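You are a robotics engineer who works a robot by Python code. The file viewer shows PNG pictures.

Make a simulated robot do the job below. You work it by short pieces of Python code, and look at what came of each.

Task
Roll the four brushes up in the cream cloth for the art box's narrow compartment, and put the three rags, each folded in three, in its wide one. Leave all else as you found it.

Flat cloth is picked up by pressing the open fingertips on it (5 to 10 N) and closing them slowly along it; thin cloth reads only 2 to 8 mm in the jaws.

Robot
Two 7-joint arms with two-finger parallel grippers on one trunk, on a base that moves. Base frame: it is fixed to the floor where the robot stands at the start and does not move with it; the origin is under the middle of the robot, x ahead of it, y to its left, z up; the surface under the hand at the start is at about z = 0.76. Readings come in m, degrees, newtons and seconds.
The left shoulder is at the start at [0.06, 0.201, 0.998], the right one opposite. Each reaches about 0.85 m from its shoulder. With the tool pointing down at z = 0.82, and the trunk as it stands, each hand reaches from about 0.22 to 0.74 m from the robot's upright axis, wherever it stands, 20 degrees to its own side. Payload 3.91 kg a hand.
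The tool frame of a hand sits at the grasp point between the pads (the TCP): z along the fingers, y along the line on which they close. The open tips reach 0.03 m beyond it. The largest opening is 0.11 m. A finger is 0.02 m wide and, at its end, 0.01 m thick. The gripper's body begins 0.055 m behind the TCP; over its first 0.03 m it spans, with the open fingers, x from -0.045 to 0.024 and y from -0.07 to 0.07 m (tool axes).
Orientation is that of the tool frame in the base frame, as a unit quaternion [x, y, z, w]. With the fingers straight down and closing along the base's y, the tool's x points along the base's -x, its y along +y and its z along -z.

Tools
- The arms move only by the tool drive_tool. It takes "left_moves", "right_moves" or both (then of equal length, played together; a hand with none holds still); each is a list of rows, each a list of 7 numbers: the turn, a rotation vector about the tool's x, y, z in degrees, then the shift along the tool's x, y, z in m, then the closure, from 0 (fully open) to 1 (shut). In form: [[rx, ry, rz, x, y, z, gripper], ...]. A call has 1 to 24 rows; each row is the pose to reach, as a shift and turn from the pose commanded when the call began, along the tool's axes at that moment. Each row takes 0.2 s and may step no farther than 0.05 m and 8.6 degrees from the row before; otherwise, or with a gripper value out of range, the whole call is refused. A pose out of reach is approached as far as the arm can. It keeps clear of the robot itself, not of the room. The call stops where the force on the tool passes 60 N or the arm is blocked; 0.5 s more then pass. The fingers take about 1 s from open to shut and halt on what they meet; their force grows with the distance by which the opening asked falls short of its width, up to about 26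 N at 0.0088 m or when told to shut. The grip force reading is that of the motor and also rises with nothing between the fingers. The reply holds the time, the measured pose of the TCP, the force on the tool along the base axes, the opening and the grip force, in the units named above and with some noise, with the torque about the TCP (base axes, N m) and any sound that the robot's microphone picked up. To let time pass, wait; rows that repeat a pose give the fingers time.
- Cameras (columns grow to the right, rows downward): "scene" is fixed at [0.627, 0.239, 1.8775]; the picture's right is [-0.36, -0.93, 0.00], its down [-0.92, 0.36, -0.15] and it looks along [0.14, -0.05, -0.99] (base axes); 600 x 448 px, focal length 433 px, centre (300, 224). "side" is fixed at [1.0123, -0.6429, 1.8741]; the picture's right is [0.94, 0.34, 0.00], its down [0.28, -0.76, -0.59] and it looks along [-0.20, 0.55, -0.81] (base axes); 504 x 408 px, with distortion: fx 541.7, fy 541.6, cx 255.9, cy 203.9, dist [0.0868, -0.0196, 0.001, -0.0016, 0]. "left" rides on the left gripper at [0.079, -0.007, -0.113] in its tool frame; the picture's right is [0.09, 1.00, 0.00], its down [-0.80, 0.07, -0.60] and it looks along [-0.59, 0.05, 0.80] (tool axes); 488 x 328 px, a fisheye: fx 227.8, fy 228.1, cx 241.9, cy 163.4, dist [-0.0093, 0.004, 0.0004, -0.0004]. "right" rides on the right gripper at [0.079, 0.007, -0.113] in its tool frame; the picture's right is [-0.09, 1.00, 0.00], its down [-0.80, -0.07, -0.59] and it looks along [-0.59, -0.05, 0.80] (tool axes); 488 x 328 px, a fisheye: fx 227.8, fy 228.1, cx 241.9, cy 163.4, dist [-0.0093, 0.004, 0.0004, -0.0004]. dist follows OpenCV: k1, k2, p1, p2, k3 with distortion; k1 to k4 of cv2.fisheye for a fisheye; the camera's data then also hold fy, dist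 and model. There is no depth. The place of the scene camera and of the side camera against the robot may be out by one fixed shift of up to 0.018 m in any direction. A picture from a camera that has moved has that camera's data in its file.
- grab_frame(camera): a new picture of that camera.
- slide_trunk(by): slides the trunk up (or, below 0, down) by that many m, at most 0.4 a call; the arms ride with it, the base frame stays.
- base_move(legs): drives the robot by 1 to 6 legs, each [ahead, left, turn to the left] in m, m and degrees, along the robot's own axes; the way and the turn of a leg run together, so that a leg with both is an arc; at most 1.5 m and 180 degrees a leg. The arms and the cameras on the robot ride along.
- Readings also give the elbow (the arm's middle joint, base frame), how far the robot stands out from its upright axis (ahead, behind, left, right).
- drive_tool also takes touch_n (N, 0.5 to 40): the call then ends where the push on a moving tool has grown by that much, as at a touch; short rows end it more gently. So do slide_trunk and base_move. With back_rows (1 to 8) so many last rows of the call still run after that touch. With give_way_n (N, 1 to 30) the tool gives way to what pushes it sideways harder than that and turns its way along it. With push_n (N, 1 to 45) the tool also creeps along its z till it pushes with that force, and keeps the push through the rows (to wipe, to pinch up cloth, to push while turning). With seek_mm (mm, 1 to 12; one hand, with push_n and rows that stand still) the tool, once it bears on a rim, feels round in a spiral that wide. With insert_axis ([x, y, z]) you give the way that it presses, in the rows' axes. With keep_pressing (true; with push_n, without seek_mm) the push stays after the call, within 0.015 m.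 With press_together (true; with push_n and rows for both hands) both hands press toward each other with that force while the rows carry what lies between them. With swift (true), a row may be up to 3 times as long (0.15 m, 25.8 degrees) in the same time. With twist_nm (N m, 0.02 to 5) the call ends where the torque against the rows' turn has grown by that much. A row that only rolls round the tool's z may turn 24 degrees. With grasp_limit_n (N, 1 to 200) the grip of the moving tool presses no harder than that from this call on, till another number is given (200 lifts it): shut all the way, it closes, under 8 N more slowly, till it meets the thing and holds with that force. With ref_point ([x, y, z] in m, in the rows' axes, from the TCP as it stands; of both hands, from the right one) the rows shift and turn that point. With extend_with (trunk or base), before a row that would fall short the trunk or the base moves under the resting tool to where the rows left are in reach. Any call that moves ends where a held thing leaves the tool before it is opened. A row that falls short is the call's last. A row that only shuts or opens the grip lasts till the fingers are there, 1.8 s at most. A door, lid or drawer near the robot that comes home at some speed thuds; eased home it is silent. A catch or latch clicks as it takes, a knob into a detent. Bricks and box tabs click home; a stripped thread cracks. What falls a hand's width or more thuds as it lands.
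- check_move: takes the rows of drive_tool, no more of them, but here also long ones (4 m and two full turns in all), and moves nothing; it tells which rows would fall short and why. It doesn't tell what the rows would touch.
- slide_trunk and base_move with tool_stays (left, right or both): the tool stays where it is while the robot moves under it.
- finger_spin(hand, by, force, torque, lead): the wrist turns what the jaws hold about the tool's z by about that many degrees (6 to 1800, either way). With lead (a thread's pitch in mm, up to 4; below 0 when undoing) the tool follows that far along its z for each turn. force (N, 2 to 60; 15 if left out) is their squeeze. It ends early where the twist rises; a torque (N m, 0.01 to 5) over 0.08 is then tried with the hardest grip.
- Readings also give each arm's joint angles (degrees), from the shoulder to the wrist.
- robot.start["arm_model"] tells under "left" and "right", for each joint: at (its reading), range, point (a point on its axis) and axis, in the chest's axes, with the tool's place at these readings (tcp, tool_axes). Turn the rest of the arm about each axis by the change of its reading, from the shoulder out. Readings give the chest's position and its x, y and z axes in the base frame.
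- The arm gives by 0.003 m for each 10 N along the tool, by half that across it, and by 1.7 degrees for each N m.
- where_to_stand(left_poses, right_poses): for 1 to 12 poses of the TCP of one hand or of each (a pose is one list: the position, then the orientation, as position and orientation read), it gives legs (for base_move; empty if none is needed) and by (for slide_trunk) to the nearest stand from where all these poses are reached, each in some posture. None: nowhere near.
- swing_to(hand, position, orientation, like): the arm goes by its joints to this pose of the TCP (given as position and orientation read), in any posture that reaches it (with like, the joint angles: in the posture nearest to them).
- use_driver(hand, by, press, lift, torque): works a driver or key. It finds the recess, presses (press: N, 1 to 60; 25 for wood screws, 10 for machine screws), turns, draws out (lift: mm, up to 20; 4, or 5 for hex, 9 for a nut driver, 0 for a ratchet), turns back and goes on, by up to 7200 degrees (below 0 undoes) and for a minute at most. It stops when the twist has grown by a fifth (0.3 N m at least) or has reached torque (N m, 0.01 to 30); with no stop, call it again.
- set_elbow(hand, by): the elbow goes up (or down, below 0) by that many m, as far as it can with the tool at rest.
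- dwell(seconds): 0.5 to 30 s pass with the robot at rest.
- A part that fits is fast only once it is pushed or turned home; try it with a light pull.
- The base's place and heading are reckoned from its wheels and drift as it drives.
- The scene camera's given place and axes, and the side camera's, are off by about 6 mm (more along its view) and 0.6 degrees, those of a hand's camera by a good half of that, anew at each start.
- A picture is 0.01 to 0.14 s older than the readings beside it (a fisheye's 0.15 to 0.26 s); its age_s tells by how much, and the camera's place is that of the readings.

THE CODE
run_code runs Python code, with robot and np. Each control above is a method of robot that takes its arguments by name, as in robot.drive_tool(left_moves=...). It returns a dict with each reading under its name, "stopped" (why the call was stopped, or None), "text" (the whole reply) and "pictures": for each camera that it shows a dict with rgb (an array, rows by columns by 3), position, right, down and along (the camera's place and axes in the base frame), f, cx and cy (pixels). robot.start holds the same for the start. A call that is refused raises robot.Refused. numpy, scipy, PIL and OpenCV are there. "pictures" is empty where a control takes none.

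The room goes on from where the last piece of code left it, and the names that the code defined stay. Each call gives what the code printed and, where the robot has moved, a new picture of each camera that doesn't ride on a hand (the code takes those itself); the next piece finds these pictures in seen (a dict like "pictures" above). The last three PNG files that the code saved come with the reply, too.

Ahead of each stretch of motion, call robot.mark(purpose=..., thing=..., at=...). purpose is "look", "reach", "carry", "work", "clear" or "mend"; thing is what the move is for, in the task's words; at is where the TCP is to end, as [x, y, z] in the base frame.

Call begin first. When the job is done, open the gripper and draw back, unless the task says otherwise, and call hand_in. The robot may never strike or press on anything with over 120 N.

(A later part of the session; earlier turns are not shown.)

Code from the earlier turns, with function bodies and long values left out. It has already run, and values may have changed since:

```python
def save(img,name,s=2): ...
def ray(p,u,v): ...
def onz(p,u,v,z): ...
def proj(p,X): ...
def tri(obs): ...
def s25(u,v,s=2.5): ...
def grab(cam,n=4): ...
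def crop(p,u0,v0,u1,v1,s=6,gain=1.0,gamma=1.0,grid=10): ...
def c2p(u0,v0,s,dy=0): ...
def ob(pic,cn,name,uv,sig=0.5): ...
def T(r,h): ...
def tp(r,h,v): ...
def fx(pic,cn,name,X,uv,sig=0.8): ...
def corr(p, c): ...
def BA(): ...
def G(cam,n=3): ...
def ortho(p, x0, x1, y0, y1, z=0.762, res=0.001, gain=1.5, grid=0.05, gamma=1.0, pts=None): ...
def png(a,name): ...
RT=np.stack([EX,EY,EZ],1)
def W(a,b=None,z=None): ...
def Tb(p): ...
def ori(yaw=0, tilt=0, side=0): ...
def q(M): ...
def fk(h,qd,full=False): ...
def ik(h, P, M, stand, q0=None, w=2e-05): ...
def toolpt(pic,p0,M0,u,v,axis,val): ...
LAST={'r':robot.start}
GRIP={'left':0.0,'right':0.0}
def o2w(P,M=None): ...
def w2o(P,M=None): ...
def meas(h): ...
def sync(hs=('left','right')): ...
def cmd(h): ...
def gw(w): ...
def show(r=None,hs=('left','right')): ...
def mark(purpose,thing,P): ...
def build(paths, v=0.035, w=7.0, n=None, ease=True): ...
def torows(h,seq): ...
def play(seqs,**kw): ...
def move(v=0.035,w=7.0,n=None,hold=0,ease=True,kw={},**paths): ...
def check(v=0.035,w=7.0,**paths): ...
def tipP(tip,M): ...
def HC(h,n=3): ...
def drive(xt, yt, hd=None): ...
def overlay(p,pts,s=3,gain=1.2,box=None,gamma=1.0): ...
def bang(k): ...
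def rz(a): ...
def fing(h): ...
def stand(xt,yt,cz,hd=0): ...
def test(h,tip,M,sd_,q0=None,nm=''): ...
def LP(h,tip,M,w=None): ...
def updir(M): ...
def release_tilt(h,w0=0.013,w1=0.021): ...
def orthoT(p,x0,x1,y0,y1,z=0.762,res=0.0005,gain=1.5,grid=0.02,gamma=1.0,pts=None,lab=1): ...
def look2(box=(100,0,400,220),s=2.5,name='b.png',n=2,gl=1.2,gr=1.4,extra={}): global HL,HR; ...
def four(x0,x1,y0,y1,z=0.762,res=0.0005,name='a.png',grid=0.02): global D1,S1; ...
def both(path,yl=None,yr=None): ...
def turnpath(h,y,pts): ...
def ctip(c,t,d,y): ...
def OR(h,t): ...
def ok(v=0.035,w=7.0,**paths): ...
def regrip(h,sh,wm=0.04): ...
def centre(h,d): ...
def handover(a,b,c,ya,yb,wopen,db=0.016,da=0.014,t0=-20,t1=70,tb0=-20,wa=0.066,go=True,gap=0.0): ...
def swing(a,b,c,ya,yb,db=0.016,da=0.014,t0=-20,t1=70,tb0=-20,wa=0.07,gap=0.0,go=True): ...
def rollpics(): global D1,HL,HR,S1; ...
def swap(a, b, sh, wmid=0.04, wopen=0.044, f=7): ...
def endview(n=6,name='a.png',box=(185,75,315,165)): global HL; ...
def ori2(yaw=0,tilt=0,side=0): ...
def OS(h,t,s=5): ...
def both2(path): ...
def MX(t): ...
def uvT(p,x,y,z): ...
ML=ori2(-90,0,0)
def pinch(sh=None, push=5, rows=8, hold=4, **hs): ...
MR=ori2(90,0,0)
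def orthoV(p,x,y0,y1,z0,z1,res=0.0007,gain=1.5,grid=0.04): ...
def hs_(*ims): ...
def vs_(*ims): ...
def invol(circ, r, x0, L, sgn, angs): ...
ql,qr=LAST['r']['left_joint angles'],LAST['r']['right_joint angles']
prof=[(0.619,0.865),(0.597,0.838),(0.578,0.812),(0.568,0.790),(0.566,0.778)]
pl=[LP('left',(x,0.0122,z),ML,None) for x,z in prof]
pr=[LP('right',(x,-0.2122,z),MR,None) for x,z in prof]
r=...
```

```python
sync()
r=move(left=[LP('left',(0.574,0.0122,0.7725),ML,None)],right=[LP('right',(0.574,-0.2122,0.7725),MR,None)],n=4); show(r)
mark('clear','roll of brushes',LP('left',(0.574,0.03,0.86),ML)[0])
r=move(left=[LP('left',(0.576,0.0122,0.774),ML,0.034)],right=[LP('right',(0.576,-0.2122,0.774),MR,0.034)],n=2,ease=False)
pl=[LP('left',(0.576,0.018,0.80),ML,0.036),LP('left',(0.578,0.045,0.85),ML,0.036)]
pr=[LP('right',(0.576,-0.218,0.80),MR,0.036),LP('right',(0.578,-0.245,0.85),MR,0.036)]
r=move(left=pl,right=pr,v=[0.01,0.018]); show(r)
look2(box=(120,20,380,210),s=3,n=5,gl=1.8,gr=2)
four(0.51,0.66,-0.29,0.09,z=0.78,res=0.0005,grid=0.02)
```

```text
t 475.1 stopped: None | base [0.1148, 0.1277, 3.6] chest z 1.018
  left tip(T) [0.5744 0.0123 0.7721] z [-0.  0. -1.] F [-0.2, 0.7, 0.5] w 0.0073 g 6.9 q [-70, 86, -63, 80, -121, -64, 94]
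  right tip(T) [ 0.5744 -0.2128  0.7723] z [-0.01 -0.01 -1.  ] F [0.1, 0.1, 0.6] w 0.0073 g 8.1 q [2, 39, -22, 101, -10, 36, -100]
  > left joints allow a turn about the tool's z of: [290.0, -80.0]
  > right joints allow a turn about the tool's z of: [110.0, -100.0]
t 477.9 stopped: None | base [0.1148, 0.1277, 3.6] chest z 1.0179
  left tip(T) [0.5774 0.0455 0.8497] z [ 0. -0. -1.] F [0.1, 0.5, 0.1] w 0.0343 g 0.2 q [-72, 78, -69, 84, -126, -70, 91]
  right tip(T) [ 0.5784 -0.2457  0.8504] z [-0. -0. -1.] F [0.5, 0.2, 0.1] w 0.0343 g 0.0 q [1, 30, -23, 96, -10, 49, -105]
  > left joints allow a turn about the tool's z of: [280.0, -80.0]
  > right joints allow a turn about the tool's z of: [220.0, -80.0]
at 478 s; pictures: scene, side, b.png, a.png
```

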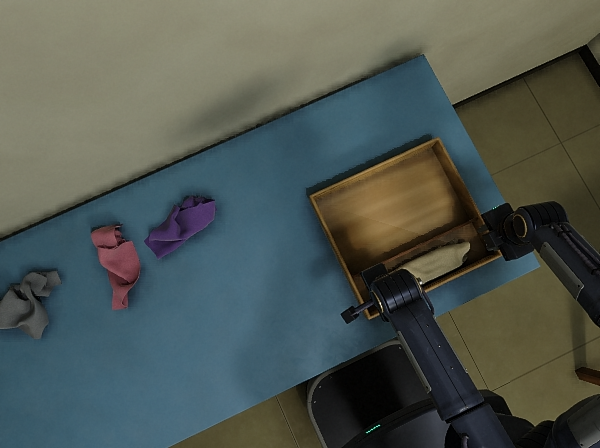

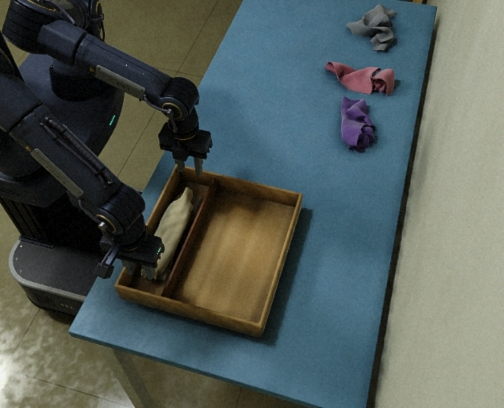

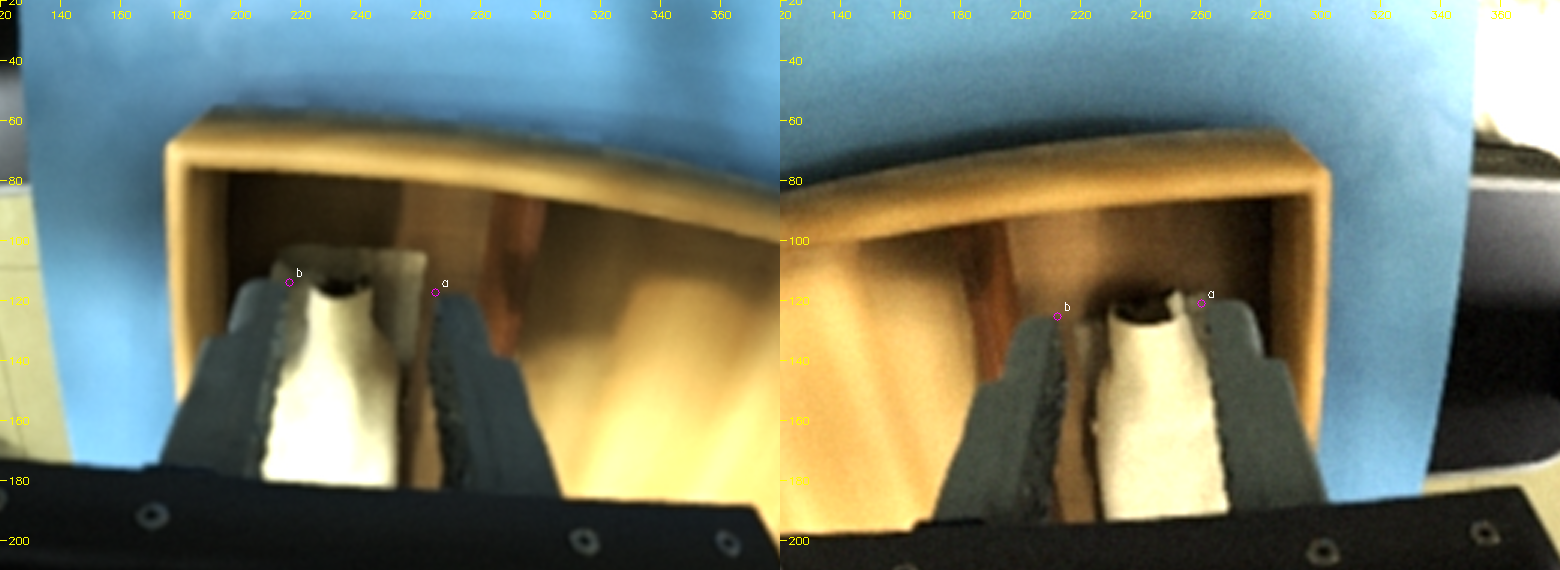

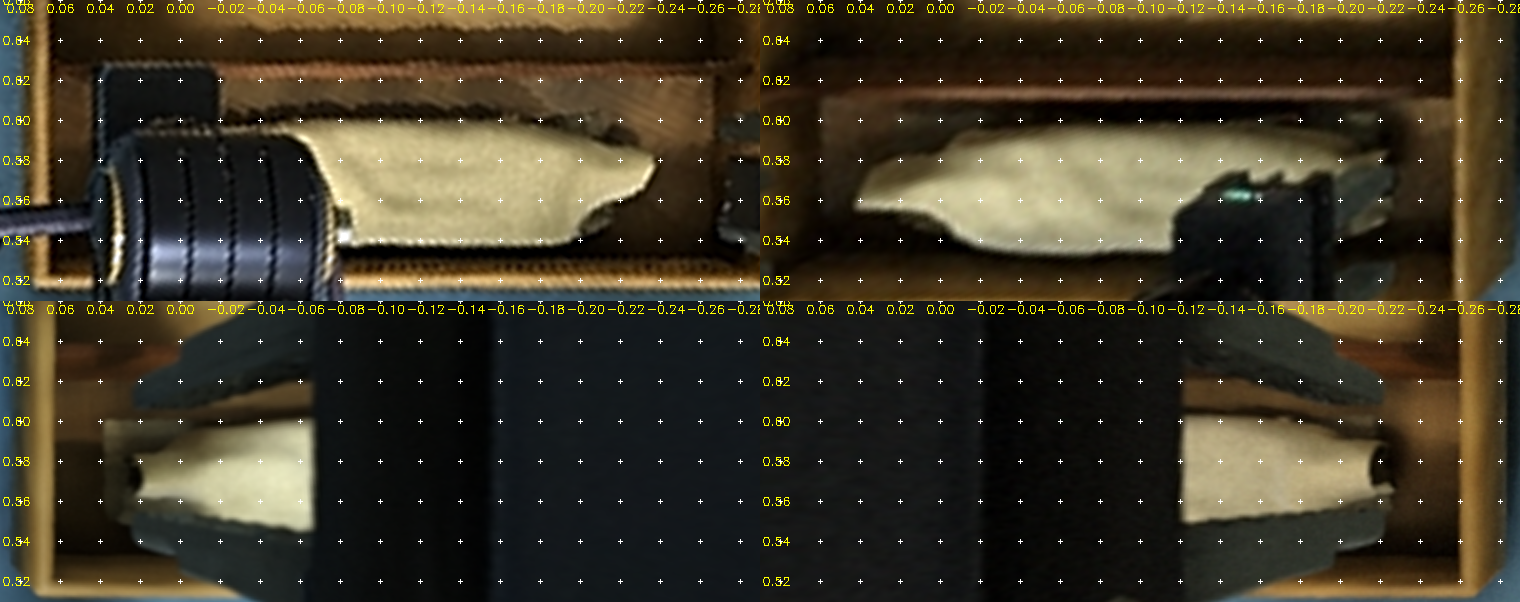

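```python
S1,D1=G('scene',12),G('side',12)
png(vs_(orthoT(S1,0.76,1.06,0.26,0.96,z=0.772,res=0.00042,gain=2.0,grid=0.04,gamma=0.9),orthoT(D1,0.76,1.06,0.26,0.96,z=0.772,res=0.00042,gain=1.6,grid=0.04,gamma=0.9)),'a.png')
png(hs_(crop(S1,0,180,230,350,s=5,gain=2,grid=0),crop(D1,315,0,410,160,s=5.3,gain=1.7,grid=0)),'b.png')
```

```text
at 478 s; pictures: a.png, b.png
```

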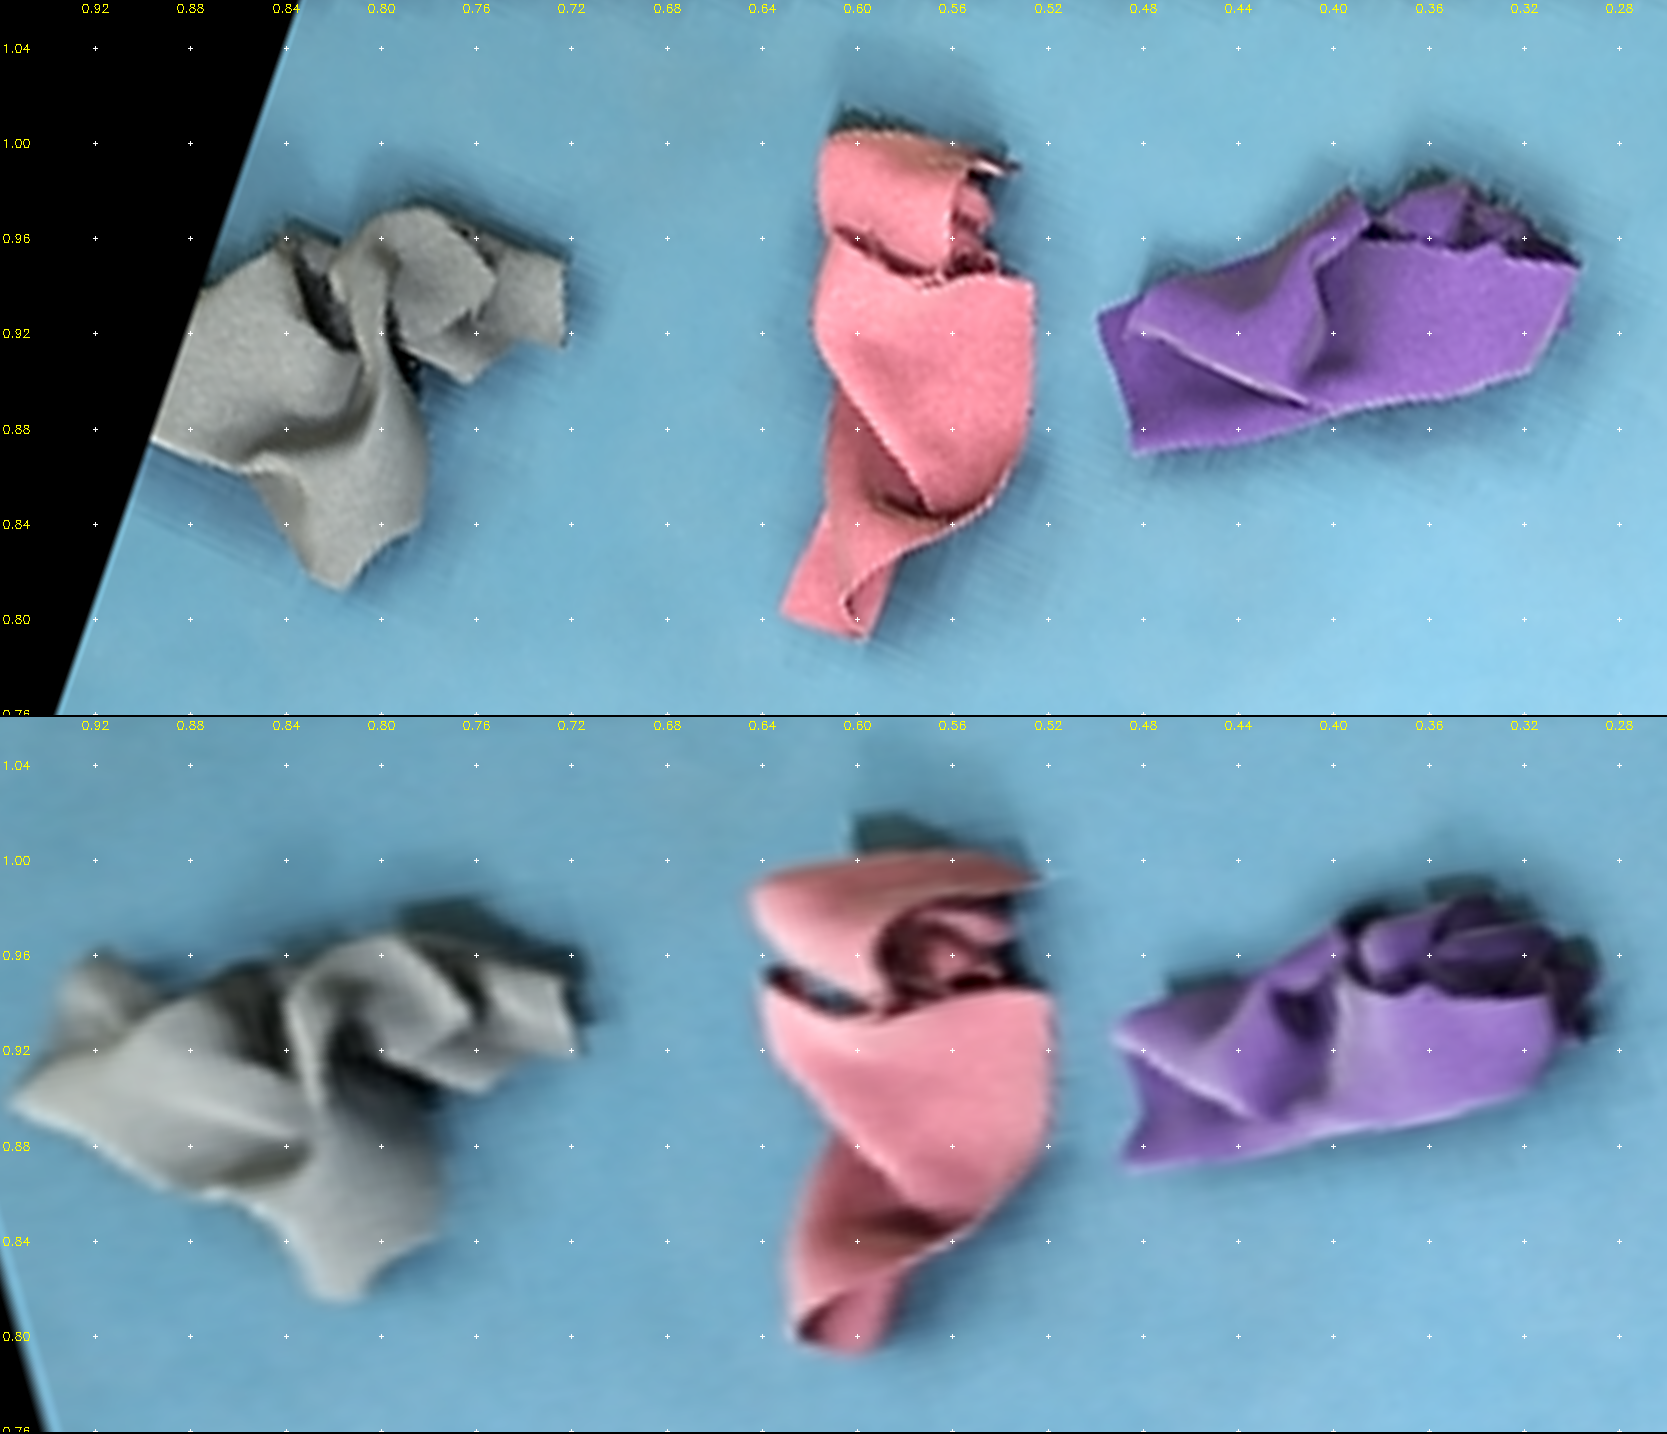

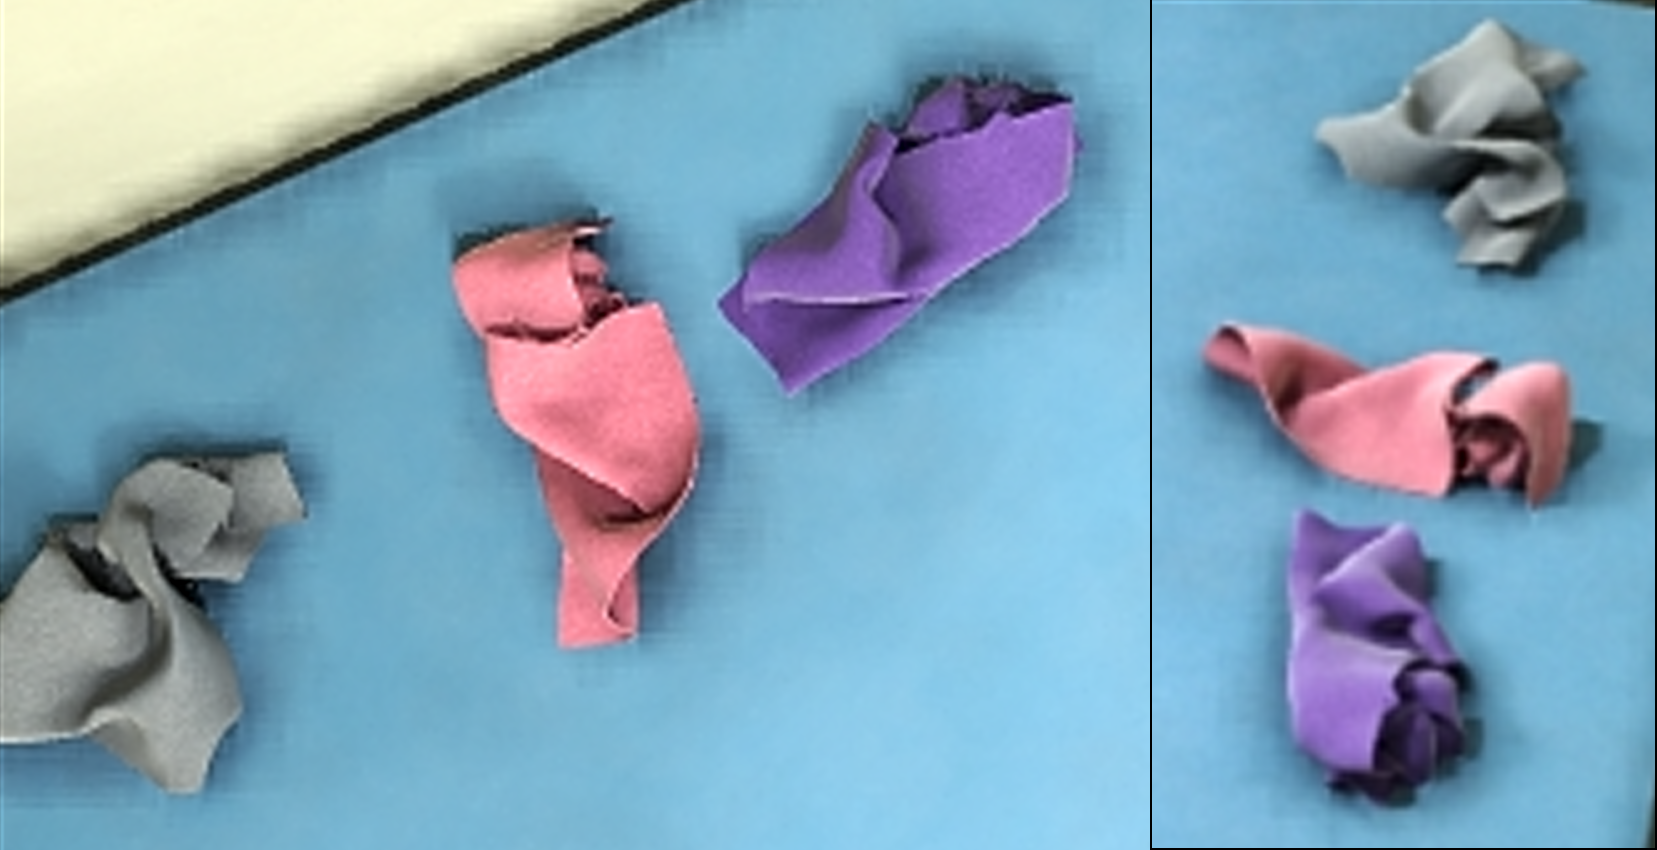

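```python
sync()
mark('reach','purple rag',LP('left',(0.87,0.48,0.84),ML)[0])
r=drive(0.22,0.16); show(r)
pl=[LP('left',(0.72,0.22,0.89),ML,0.03),LP('left',(0.84,0.44,0.88),ori2(-82,0,0),0.028),LP('left',(0.865,0.47,0.845),ori2(-78,0,0),0.028)]
pr=[LP('right',(0.71,-0.08,0.90),MR,0.03),LP('right',(0.82,0.15,0.89),ori2(90,15,0),0.028),LP('right',(0.90,0.24,0.86),ori2(90,25,0),0.028)]
if ok(left=pl,right=pr):
    r=move(left=pl,right=pr,v=[0.035,0.04,0.025],kw=dict(grasp_limit_n=200)); show(r)
    HL,HR=HC('left',6),HC('right',6)
    png(hs_(crop(HL,150,40,400,220,s=3.4,gain=1.7,gamma=.8,grid=20),crop(HR,100,40,350,220,s=3.4,gain=1.9,gamma=.8,grid=20)),'b.png')
```

```text
t 479.4 stopped: None | base [0.2055, 0.1768, 4.0] chest z 1.0179
  left tip(T) [0.6756 0.0892 0.849 ] z [-0. -0. -1.] F [0.1, 0.6, 0.2] w 0.0343 g 0.1 q [-72, 78, -69, 83, -127, -70, 91]
  right tip(T) [ 0.6773 -0.202   0.8496] z [-0.01 -0.   -1.  ] F [0.6, 0.2, 0.3] w 0.0343 g 0.1 q [1, 30, -23, 96, -10, 49, -105]
16 rows: every row is in reach
t 483.8 stopped: None | base [0.2054, 0.1767, 4.0] chest z 1.0178
  left tip(T) [0.8653 0.4695 0.845 ] z [-0. -0. -1.] F [0.1, 0.7, 0.1] w 0.0284 g 0.0 q [-14, 74, -73, 46, -131, -80, 74]
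  right tip(T) [0.9001 0.2393 0.8604] z [ 0.42 -0.   -0.91] F [0.2, 0.1, -0.1] w 0.0284 g 0.1 q [-36, 72, -20, 49, -14, 48, -54]
  > left joints allow a turn about the tool's z of: [250.0, -100.0]
  > right joints allow a turn about the tool's z of: [250.0, -130.0]
at 484 s; pictures: scene, side, b.png
```

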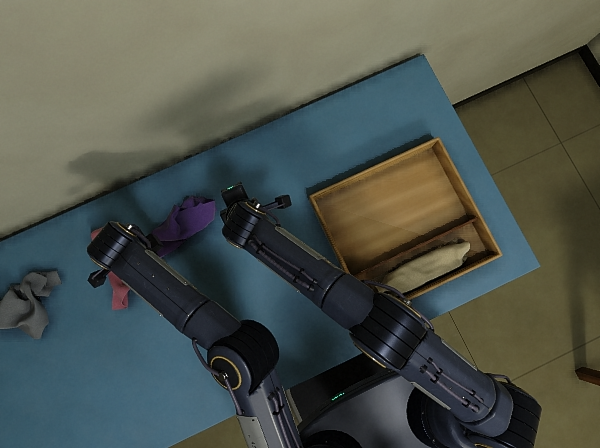

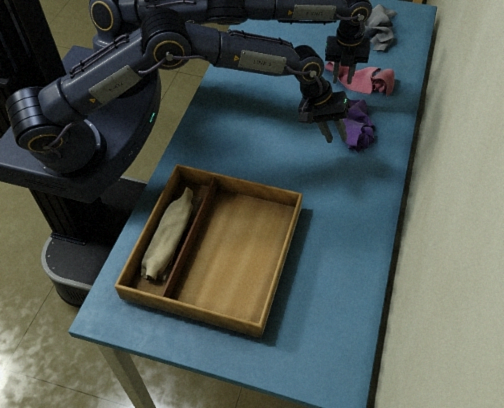

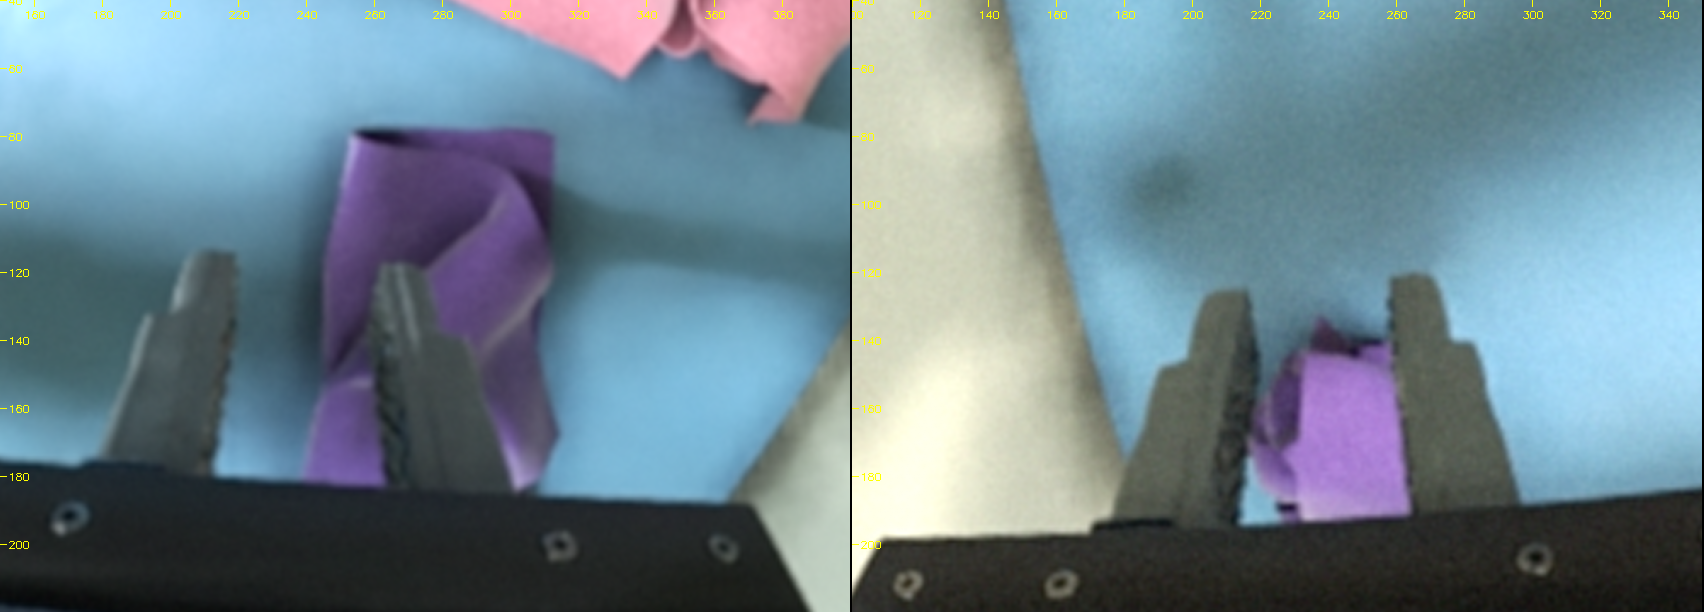

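```python
def su(x,y,z=0.772,p=None): return np.ravel(proj(p or S1,W(x,y,z)))[:2]
for nm,cam,uv,sc in [('C1',HL,(312.5,78.5),(0.927,0.498)),('apex',HL,(298,91),(0.922,0.486)),('fold',HL,(253.5,80),(0.870,0.484)),('C2',HR,(231.7,143),(0.950,0.297)),('spike',HR,(238,133),(0.925,0.300))]:
    X,e=tri([(cam,*uv),(S1,*su(*sc))]); print(nm,Tb(X).round(4),e, 'on table',Tb(onz(cam,*uv,0.762)).round(4))
for nm,sc,sd in [('C2',(0.950,0.297),(0.943,0.311)),('apex',(0.922,0.486),(0.926,0.492))]:
    X,e=tri([(D1,*su(*sd,p=D1)),(S1,*su(*sc))]); print(nm,Tb(X).round(4),e)
png(hs_(orthoT(HL,0.85,1.0,0.40,0.56,z=0.762,res=0.0002,grid=0.01,gain=1.7,gamma=.8),orthoT(HR,0.86,1.01,0.26,0.42,z=0.785,res=0.0002,grid=0.01,gain=2,gamma=.7)),'a.png')
```

```text
C1 [0.9353 0.5052 0.7496] [0.0025, 0.0025] on table [0.9331 0.5076 0.762 ]
apex [0.9243 0.4889 0.761 ] [0.0005, 0.0005] on table [0.9235 0.489  0.762 ]
fold [0.8732 0.4862 0.7632] [0.0014, 0.0014] on table [0.8748 0.4856 0.762 ]
C2 [0.9451 0.2945 0.7928] [0.0011, 0.0011] on table [0.9647 0.3157 0.762 ]
spike [0.9345 0.2942 0.7761] [0.0116, 0.0116] on table [0.9534 0.2987 0.762 ]
C2 [0.9442 0.295  0.7896] [0.0009, 0.0009]
apex [0.9237 0.4861 0.7757] [0.0027, 0.0027]
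at 484 s; pictures: a.png
```

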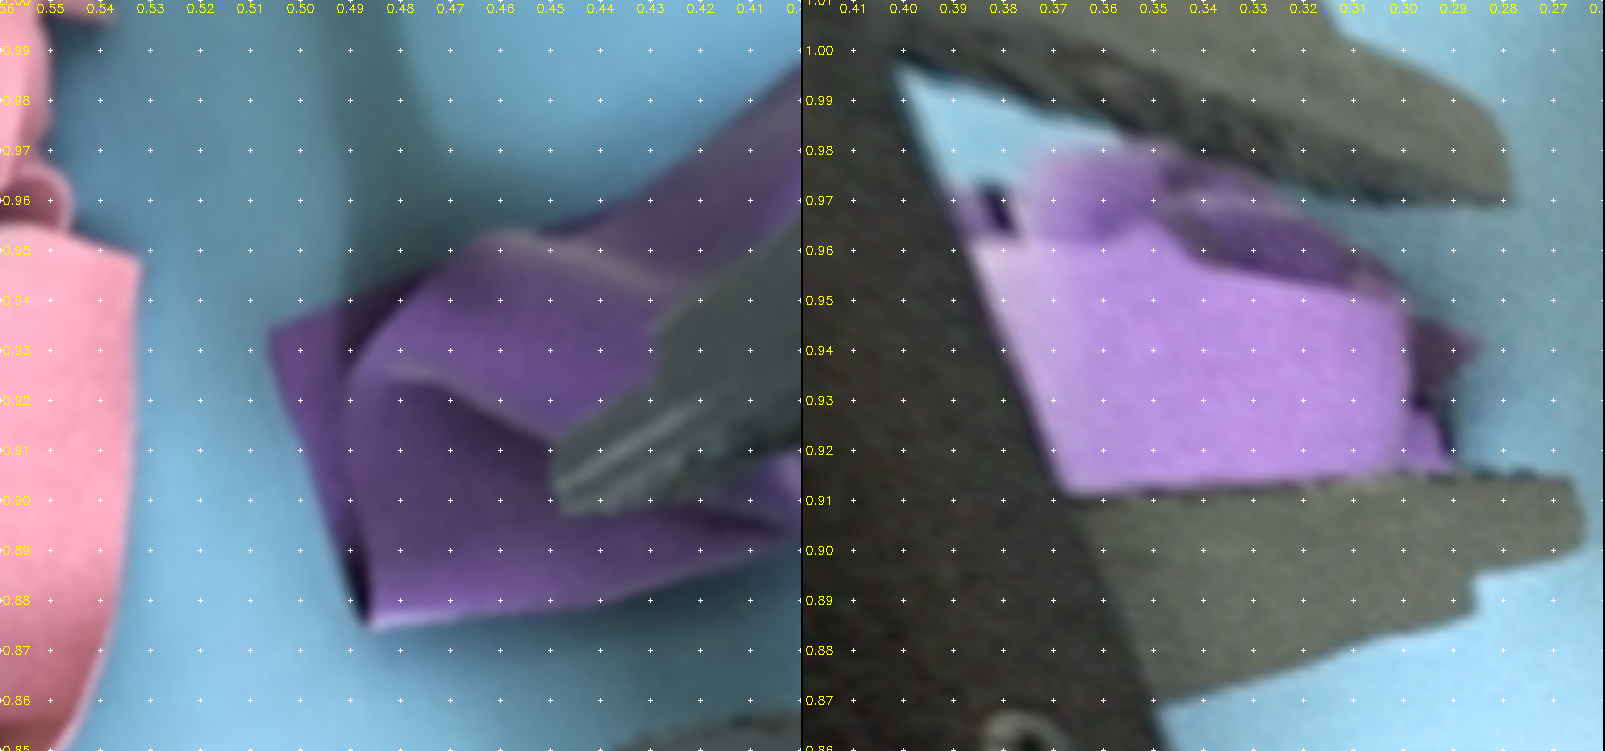

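```python
sync()
MC=ori2(-80,0,0)
pl=[LP('left',(0.915,0.505,0.81),MC,0.024),LP('left',(0.925,0.507,0.782),MC,0.024)]
pr=[LP('right',(0.85,0.20,0.86),ori2(90,12,0),0.028),LP('right',(0.80,0.17,0.86),MR,0.028)]
mark('reach','purple rag',pl[-1][0])
if ok(left=pl+[LP('left',(0.926,0.506,0.76),MC,0.024)]):
    r=move(left=pl,v=[0.025,0.012]); show(r,('left',))
    HL=HC('left',5)
    png(hs_(overlay(HL,fing('left'),box=(170,50,320,190),s=5,gain=1.8),orthoT(HL,0.87,0.97,0.45,0.55,z=0.762,res=0.00015,grid=0.01,gain=1.7,gamma=.8)),'a.png')
```

```text
5 rows: left hand would fall short: row 3, 4, 5 (row 3: joint 4 at its end (1 is at the shoulder); short by 0.006 m and 0.0 degrees; no clear posture reaches the last pose from here; it does with the base 0.1 m ahead and 0.0 to the left; it does with the tool turned by [26.0, -16.0, 0.0] degrees about the base axes; with extend_with the robot looks for a place from which the rows are in reach)
at 484 s; pictures: scene, side
```

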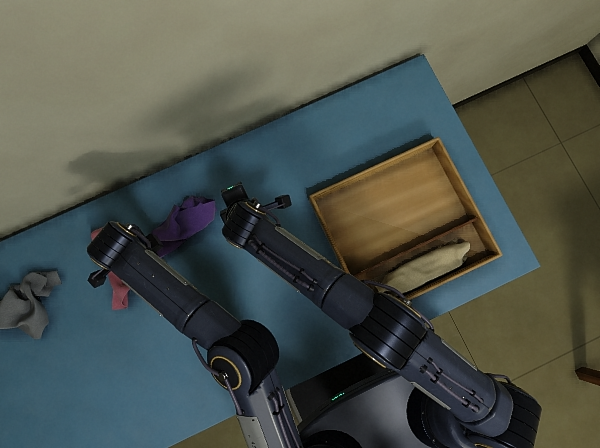

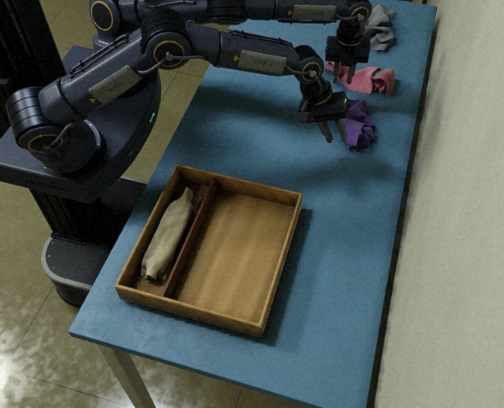

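```python
r=drive(0.245,0.17); show(r)
if ok(left=pl+[LP('left',(0.926,0.506,0.76),MC,0.024)]):
    r=move(left=pl,v=[0.025,0.012]); show(r,('left',))
    HL=HC('left',5)
    png(hs_(overlay(HL,fing('left'),box=(170,50,320,190),s=5,gain=1.8),orthoT(HL,0.87,0.97,0.45,0.55,z=0.762,res=0.00015,grid=0.01,gain=1.7,gamma=.8)),'a.png')
```

```text
t 484.9 stopped: None | base [0.2337, 0.1849, 4.4] chest z 1.0177
  left tip(T) [0.8949 0.4756 0.8446] z [-0. -0. -1.] F [0.2, 0.6, 0.4] w 0.0284 g 0.0 q [-14, 74, -73, 46, -131, -80, 74]
  right tip(T) [0.9285 0.2455 0.8601] z [ 0.42 -0.   -0.91] F [0.2, 0.2, 0.0] w 0.0284 g 0.2 q [-36, 72, -20, 49, -14, 48, -54]
4 rows: every row is in reach
t 486.4 stopped: None | base [0.2337, 0.1849, 4.4] chest z 1.0178
  left tip(T) [0.9242 0.5072 0.7817] z [ 0.  0. -1.] F [0.1, 0.8, -0.2] w 0.0254 g 0.0 q [-1, 81, -71, 28, -129, -81, 76]
  > left joints allow a turn about the tool's z of: [250.0, -90.0]
at 486 s; pictures: scene, side, a.png
```

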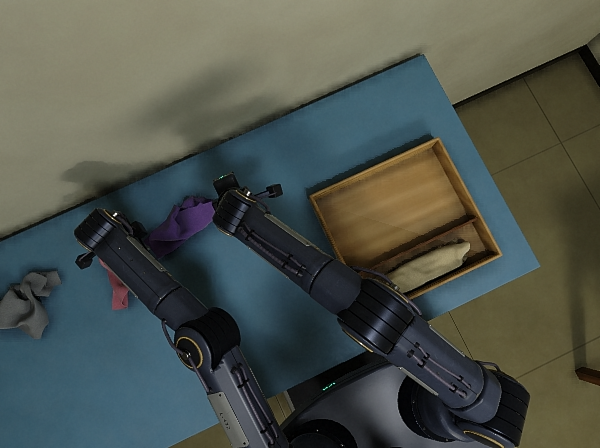

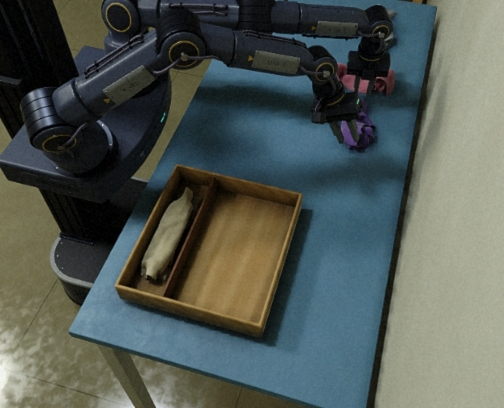

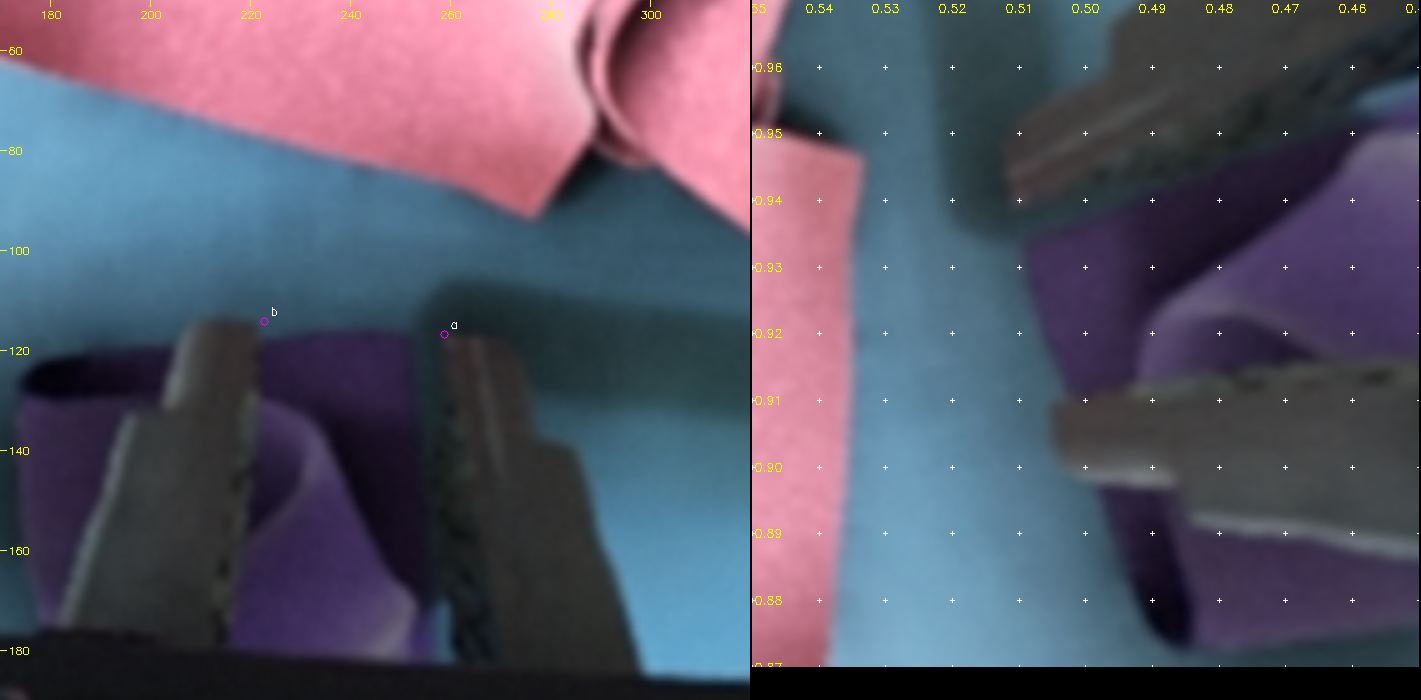

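```python
def pinch(sh=None,push=5,rows=4,hold=1,**hs):
    sh=sh or {}
    sync()
    p={h:[LP(h,t,cmd(h)[1],None)] for h,t in hs.items()}
    r=move(**p,v=0.007,kw=dict(touch_n=7,grasp_limit_n=200))
    print('down',{h:(Tb(meas(h)[0]+0.03*meas(h)[1][:,2]).round(4).tolist(),r[h+'_ft_force']) for h in hs},r['stopped'])
    s={}
    for h in hs:
        P,M=cmd(h); d=RT@np.r_[sh.get(h,(0,0)),0]; g0=GRIP[h]
        s[h]=[(P+d*u,M,g0+(1-g0)*u) for u in np.arange(1,rows+1)/rows]+[(P+d,M,1.0)]*hold
    r=play(s,push_n=push,grasp_limit_n=200); show(r,tuple(hs)); sync(); return r
r=pinch(left=(0.9255,0.5085,0.7608),sh={'left':(-0.0123,-0.002)})
r=move(left=[LP('left',(0.905,0.515,0.795),MC,None)],v=0.01); show(r,('left',))
HL=HC('left',4); D1=G('side',4)
png(hs_(overlay(HL,fing('left'),box=(150,50,340,190),s=5,gain=1.8),crop(D1,320,60,400,160,s=7,gain=1.8,grid=0)),'a.png')
```

```text
down {'left': ([0.926, 0.5085, 0.7618], [0.3, 1.0, 0.4])} None
t 488.9 stopped: None | base [0.2337, 0.1849, 4.4] chest z 1.0178
  left tip(T) [0.9142 0.5065 0.7616] z [ 0. -0. -1.] F [0.9, 1.0, 4.1] w 0.0016 g 18.0 q [-3, 82, -71, 34, -128, -77, 73]
  > left joints allow a turn about the tool's z of: [250.0, -100.0]
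t 490.3 stopped: None | base [0.2337, 0.1849, 4.4] chest z 1.0178
  left tip(T) [0.9045 0.5143 0.7932] z [-0.01  0.01 -1.  ] F [0.2, 0.3, 0.2] w 0.0016 g 17.7 q [-6, 78, -72, 38, -129, -78, 71]
  > left joints allow a turn about the tool's z of: [250.0, -100.0]
at 490 s; pictures: scene, side, a.png
```

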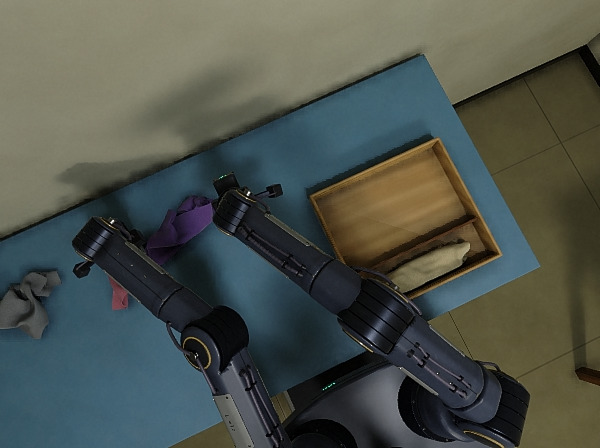

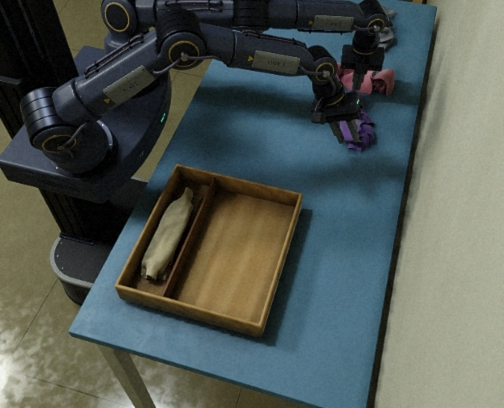

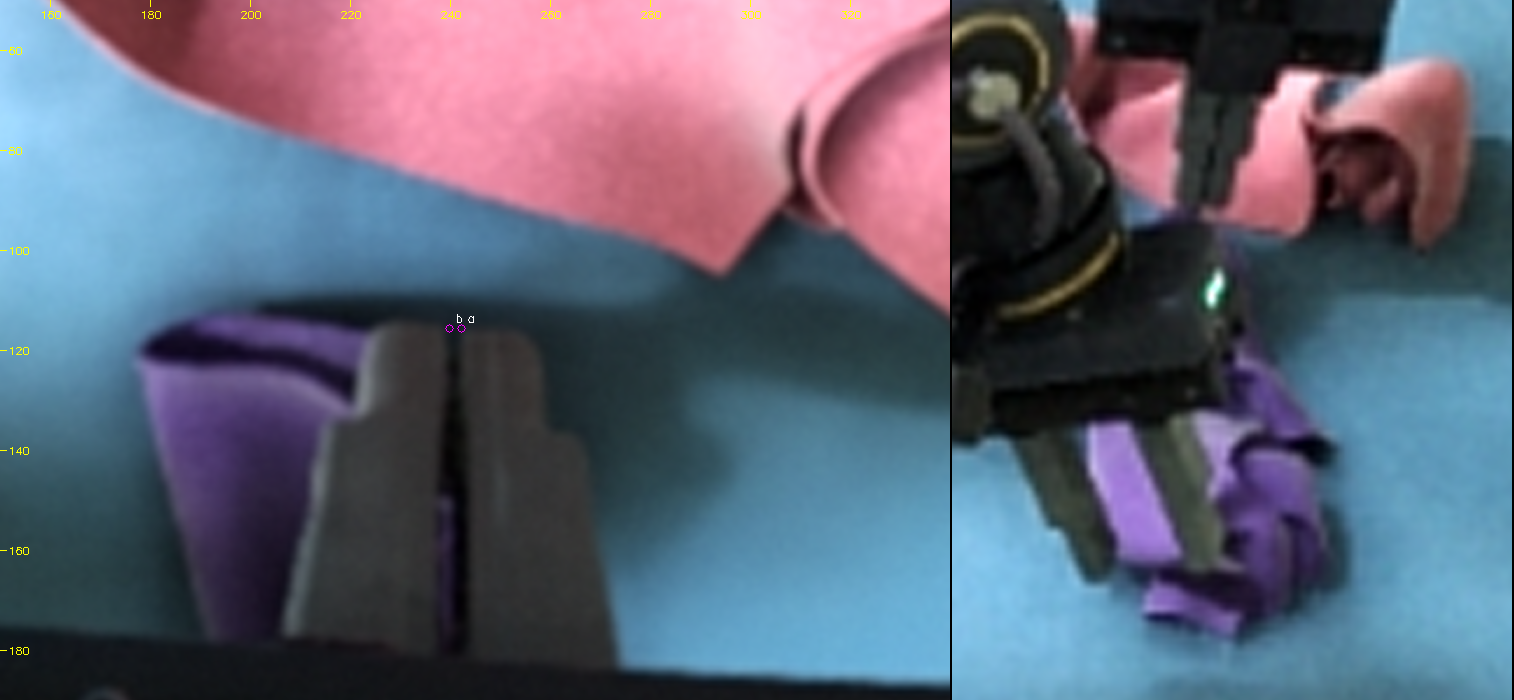

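```python
sync()
pl=[LP('left',(0.885,0.48,0.88),ori2(-83,8,0),None),LP('left',(0.82,0.42,1.02),ori2(-88,20,0),None),LP('left',(0.73,0.39,1.14),ori2(-90,30,0),None)]
pr=[LP('right',(0.85,0.18,0.88),ori2(90,15,10),0.04),LP('right',(0.76,0.15,0.91),ori2(90,5,30),0.05),LP('right',(0.72,0.16,0.93),ori2(90,0,45),0.05)]
mark('work','purple rag',pl[-1][0])
if ok(left=pl,right=pr):
    r=move(left=pl,right=pr,v=0.026); show(r)
HL,HR=HC('left',3),HC('right',4); D1=G('side',4); S1=G('scene',4)
png(hs_(crop(HL,120,0,380,200,s=3,gain=1.5,grid=0),crop(HR,100,0,380,200,s=3,gain=1.5,grid=0)[::-1,::-1].copy()),'b.png')
png(hs_(crop(D1,200,0,380,170,s=5,gain=1.7,grid=20),crop(S1,110,220,290,390,s=5,gain=2.2,grid=20)),'a.png')
```

```text
14 rows: every row is in reach
t 494.9 stopped: None | base [0.2337, 0.1849, 4.4] chest z 1.0181
  left tip(T) [0.7295 0.3908 1.139 ] z [ 0.5  -0.   -0.87] F [0.3, 0.7, -0.1] w 0.0014 g 16.8 q [-82, 44, -112, 94, -141, -67, 58]
  right tip(T) [0.7201 0.1594 0.9294] z [ 0.    0.71 -0.71] F [0.1, 0.1, 0.4] w 0.0483 g 0.1 q [6, 35, 18, 100, 21, 44, -96]
  > left joints allow a turn about the tool's z of: [240.0, -130.0]
  > right joints allow a turn about the tool's z of: [300.0, -140.0]
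at 495 s; pictures: scene, side, b.png, a.png
```

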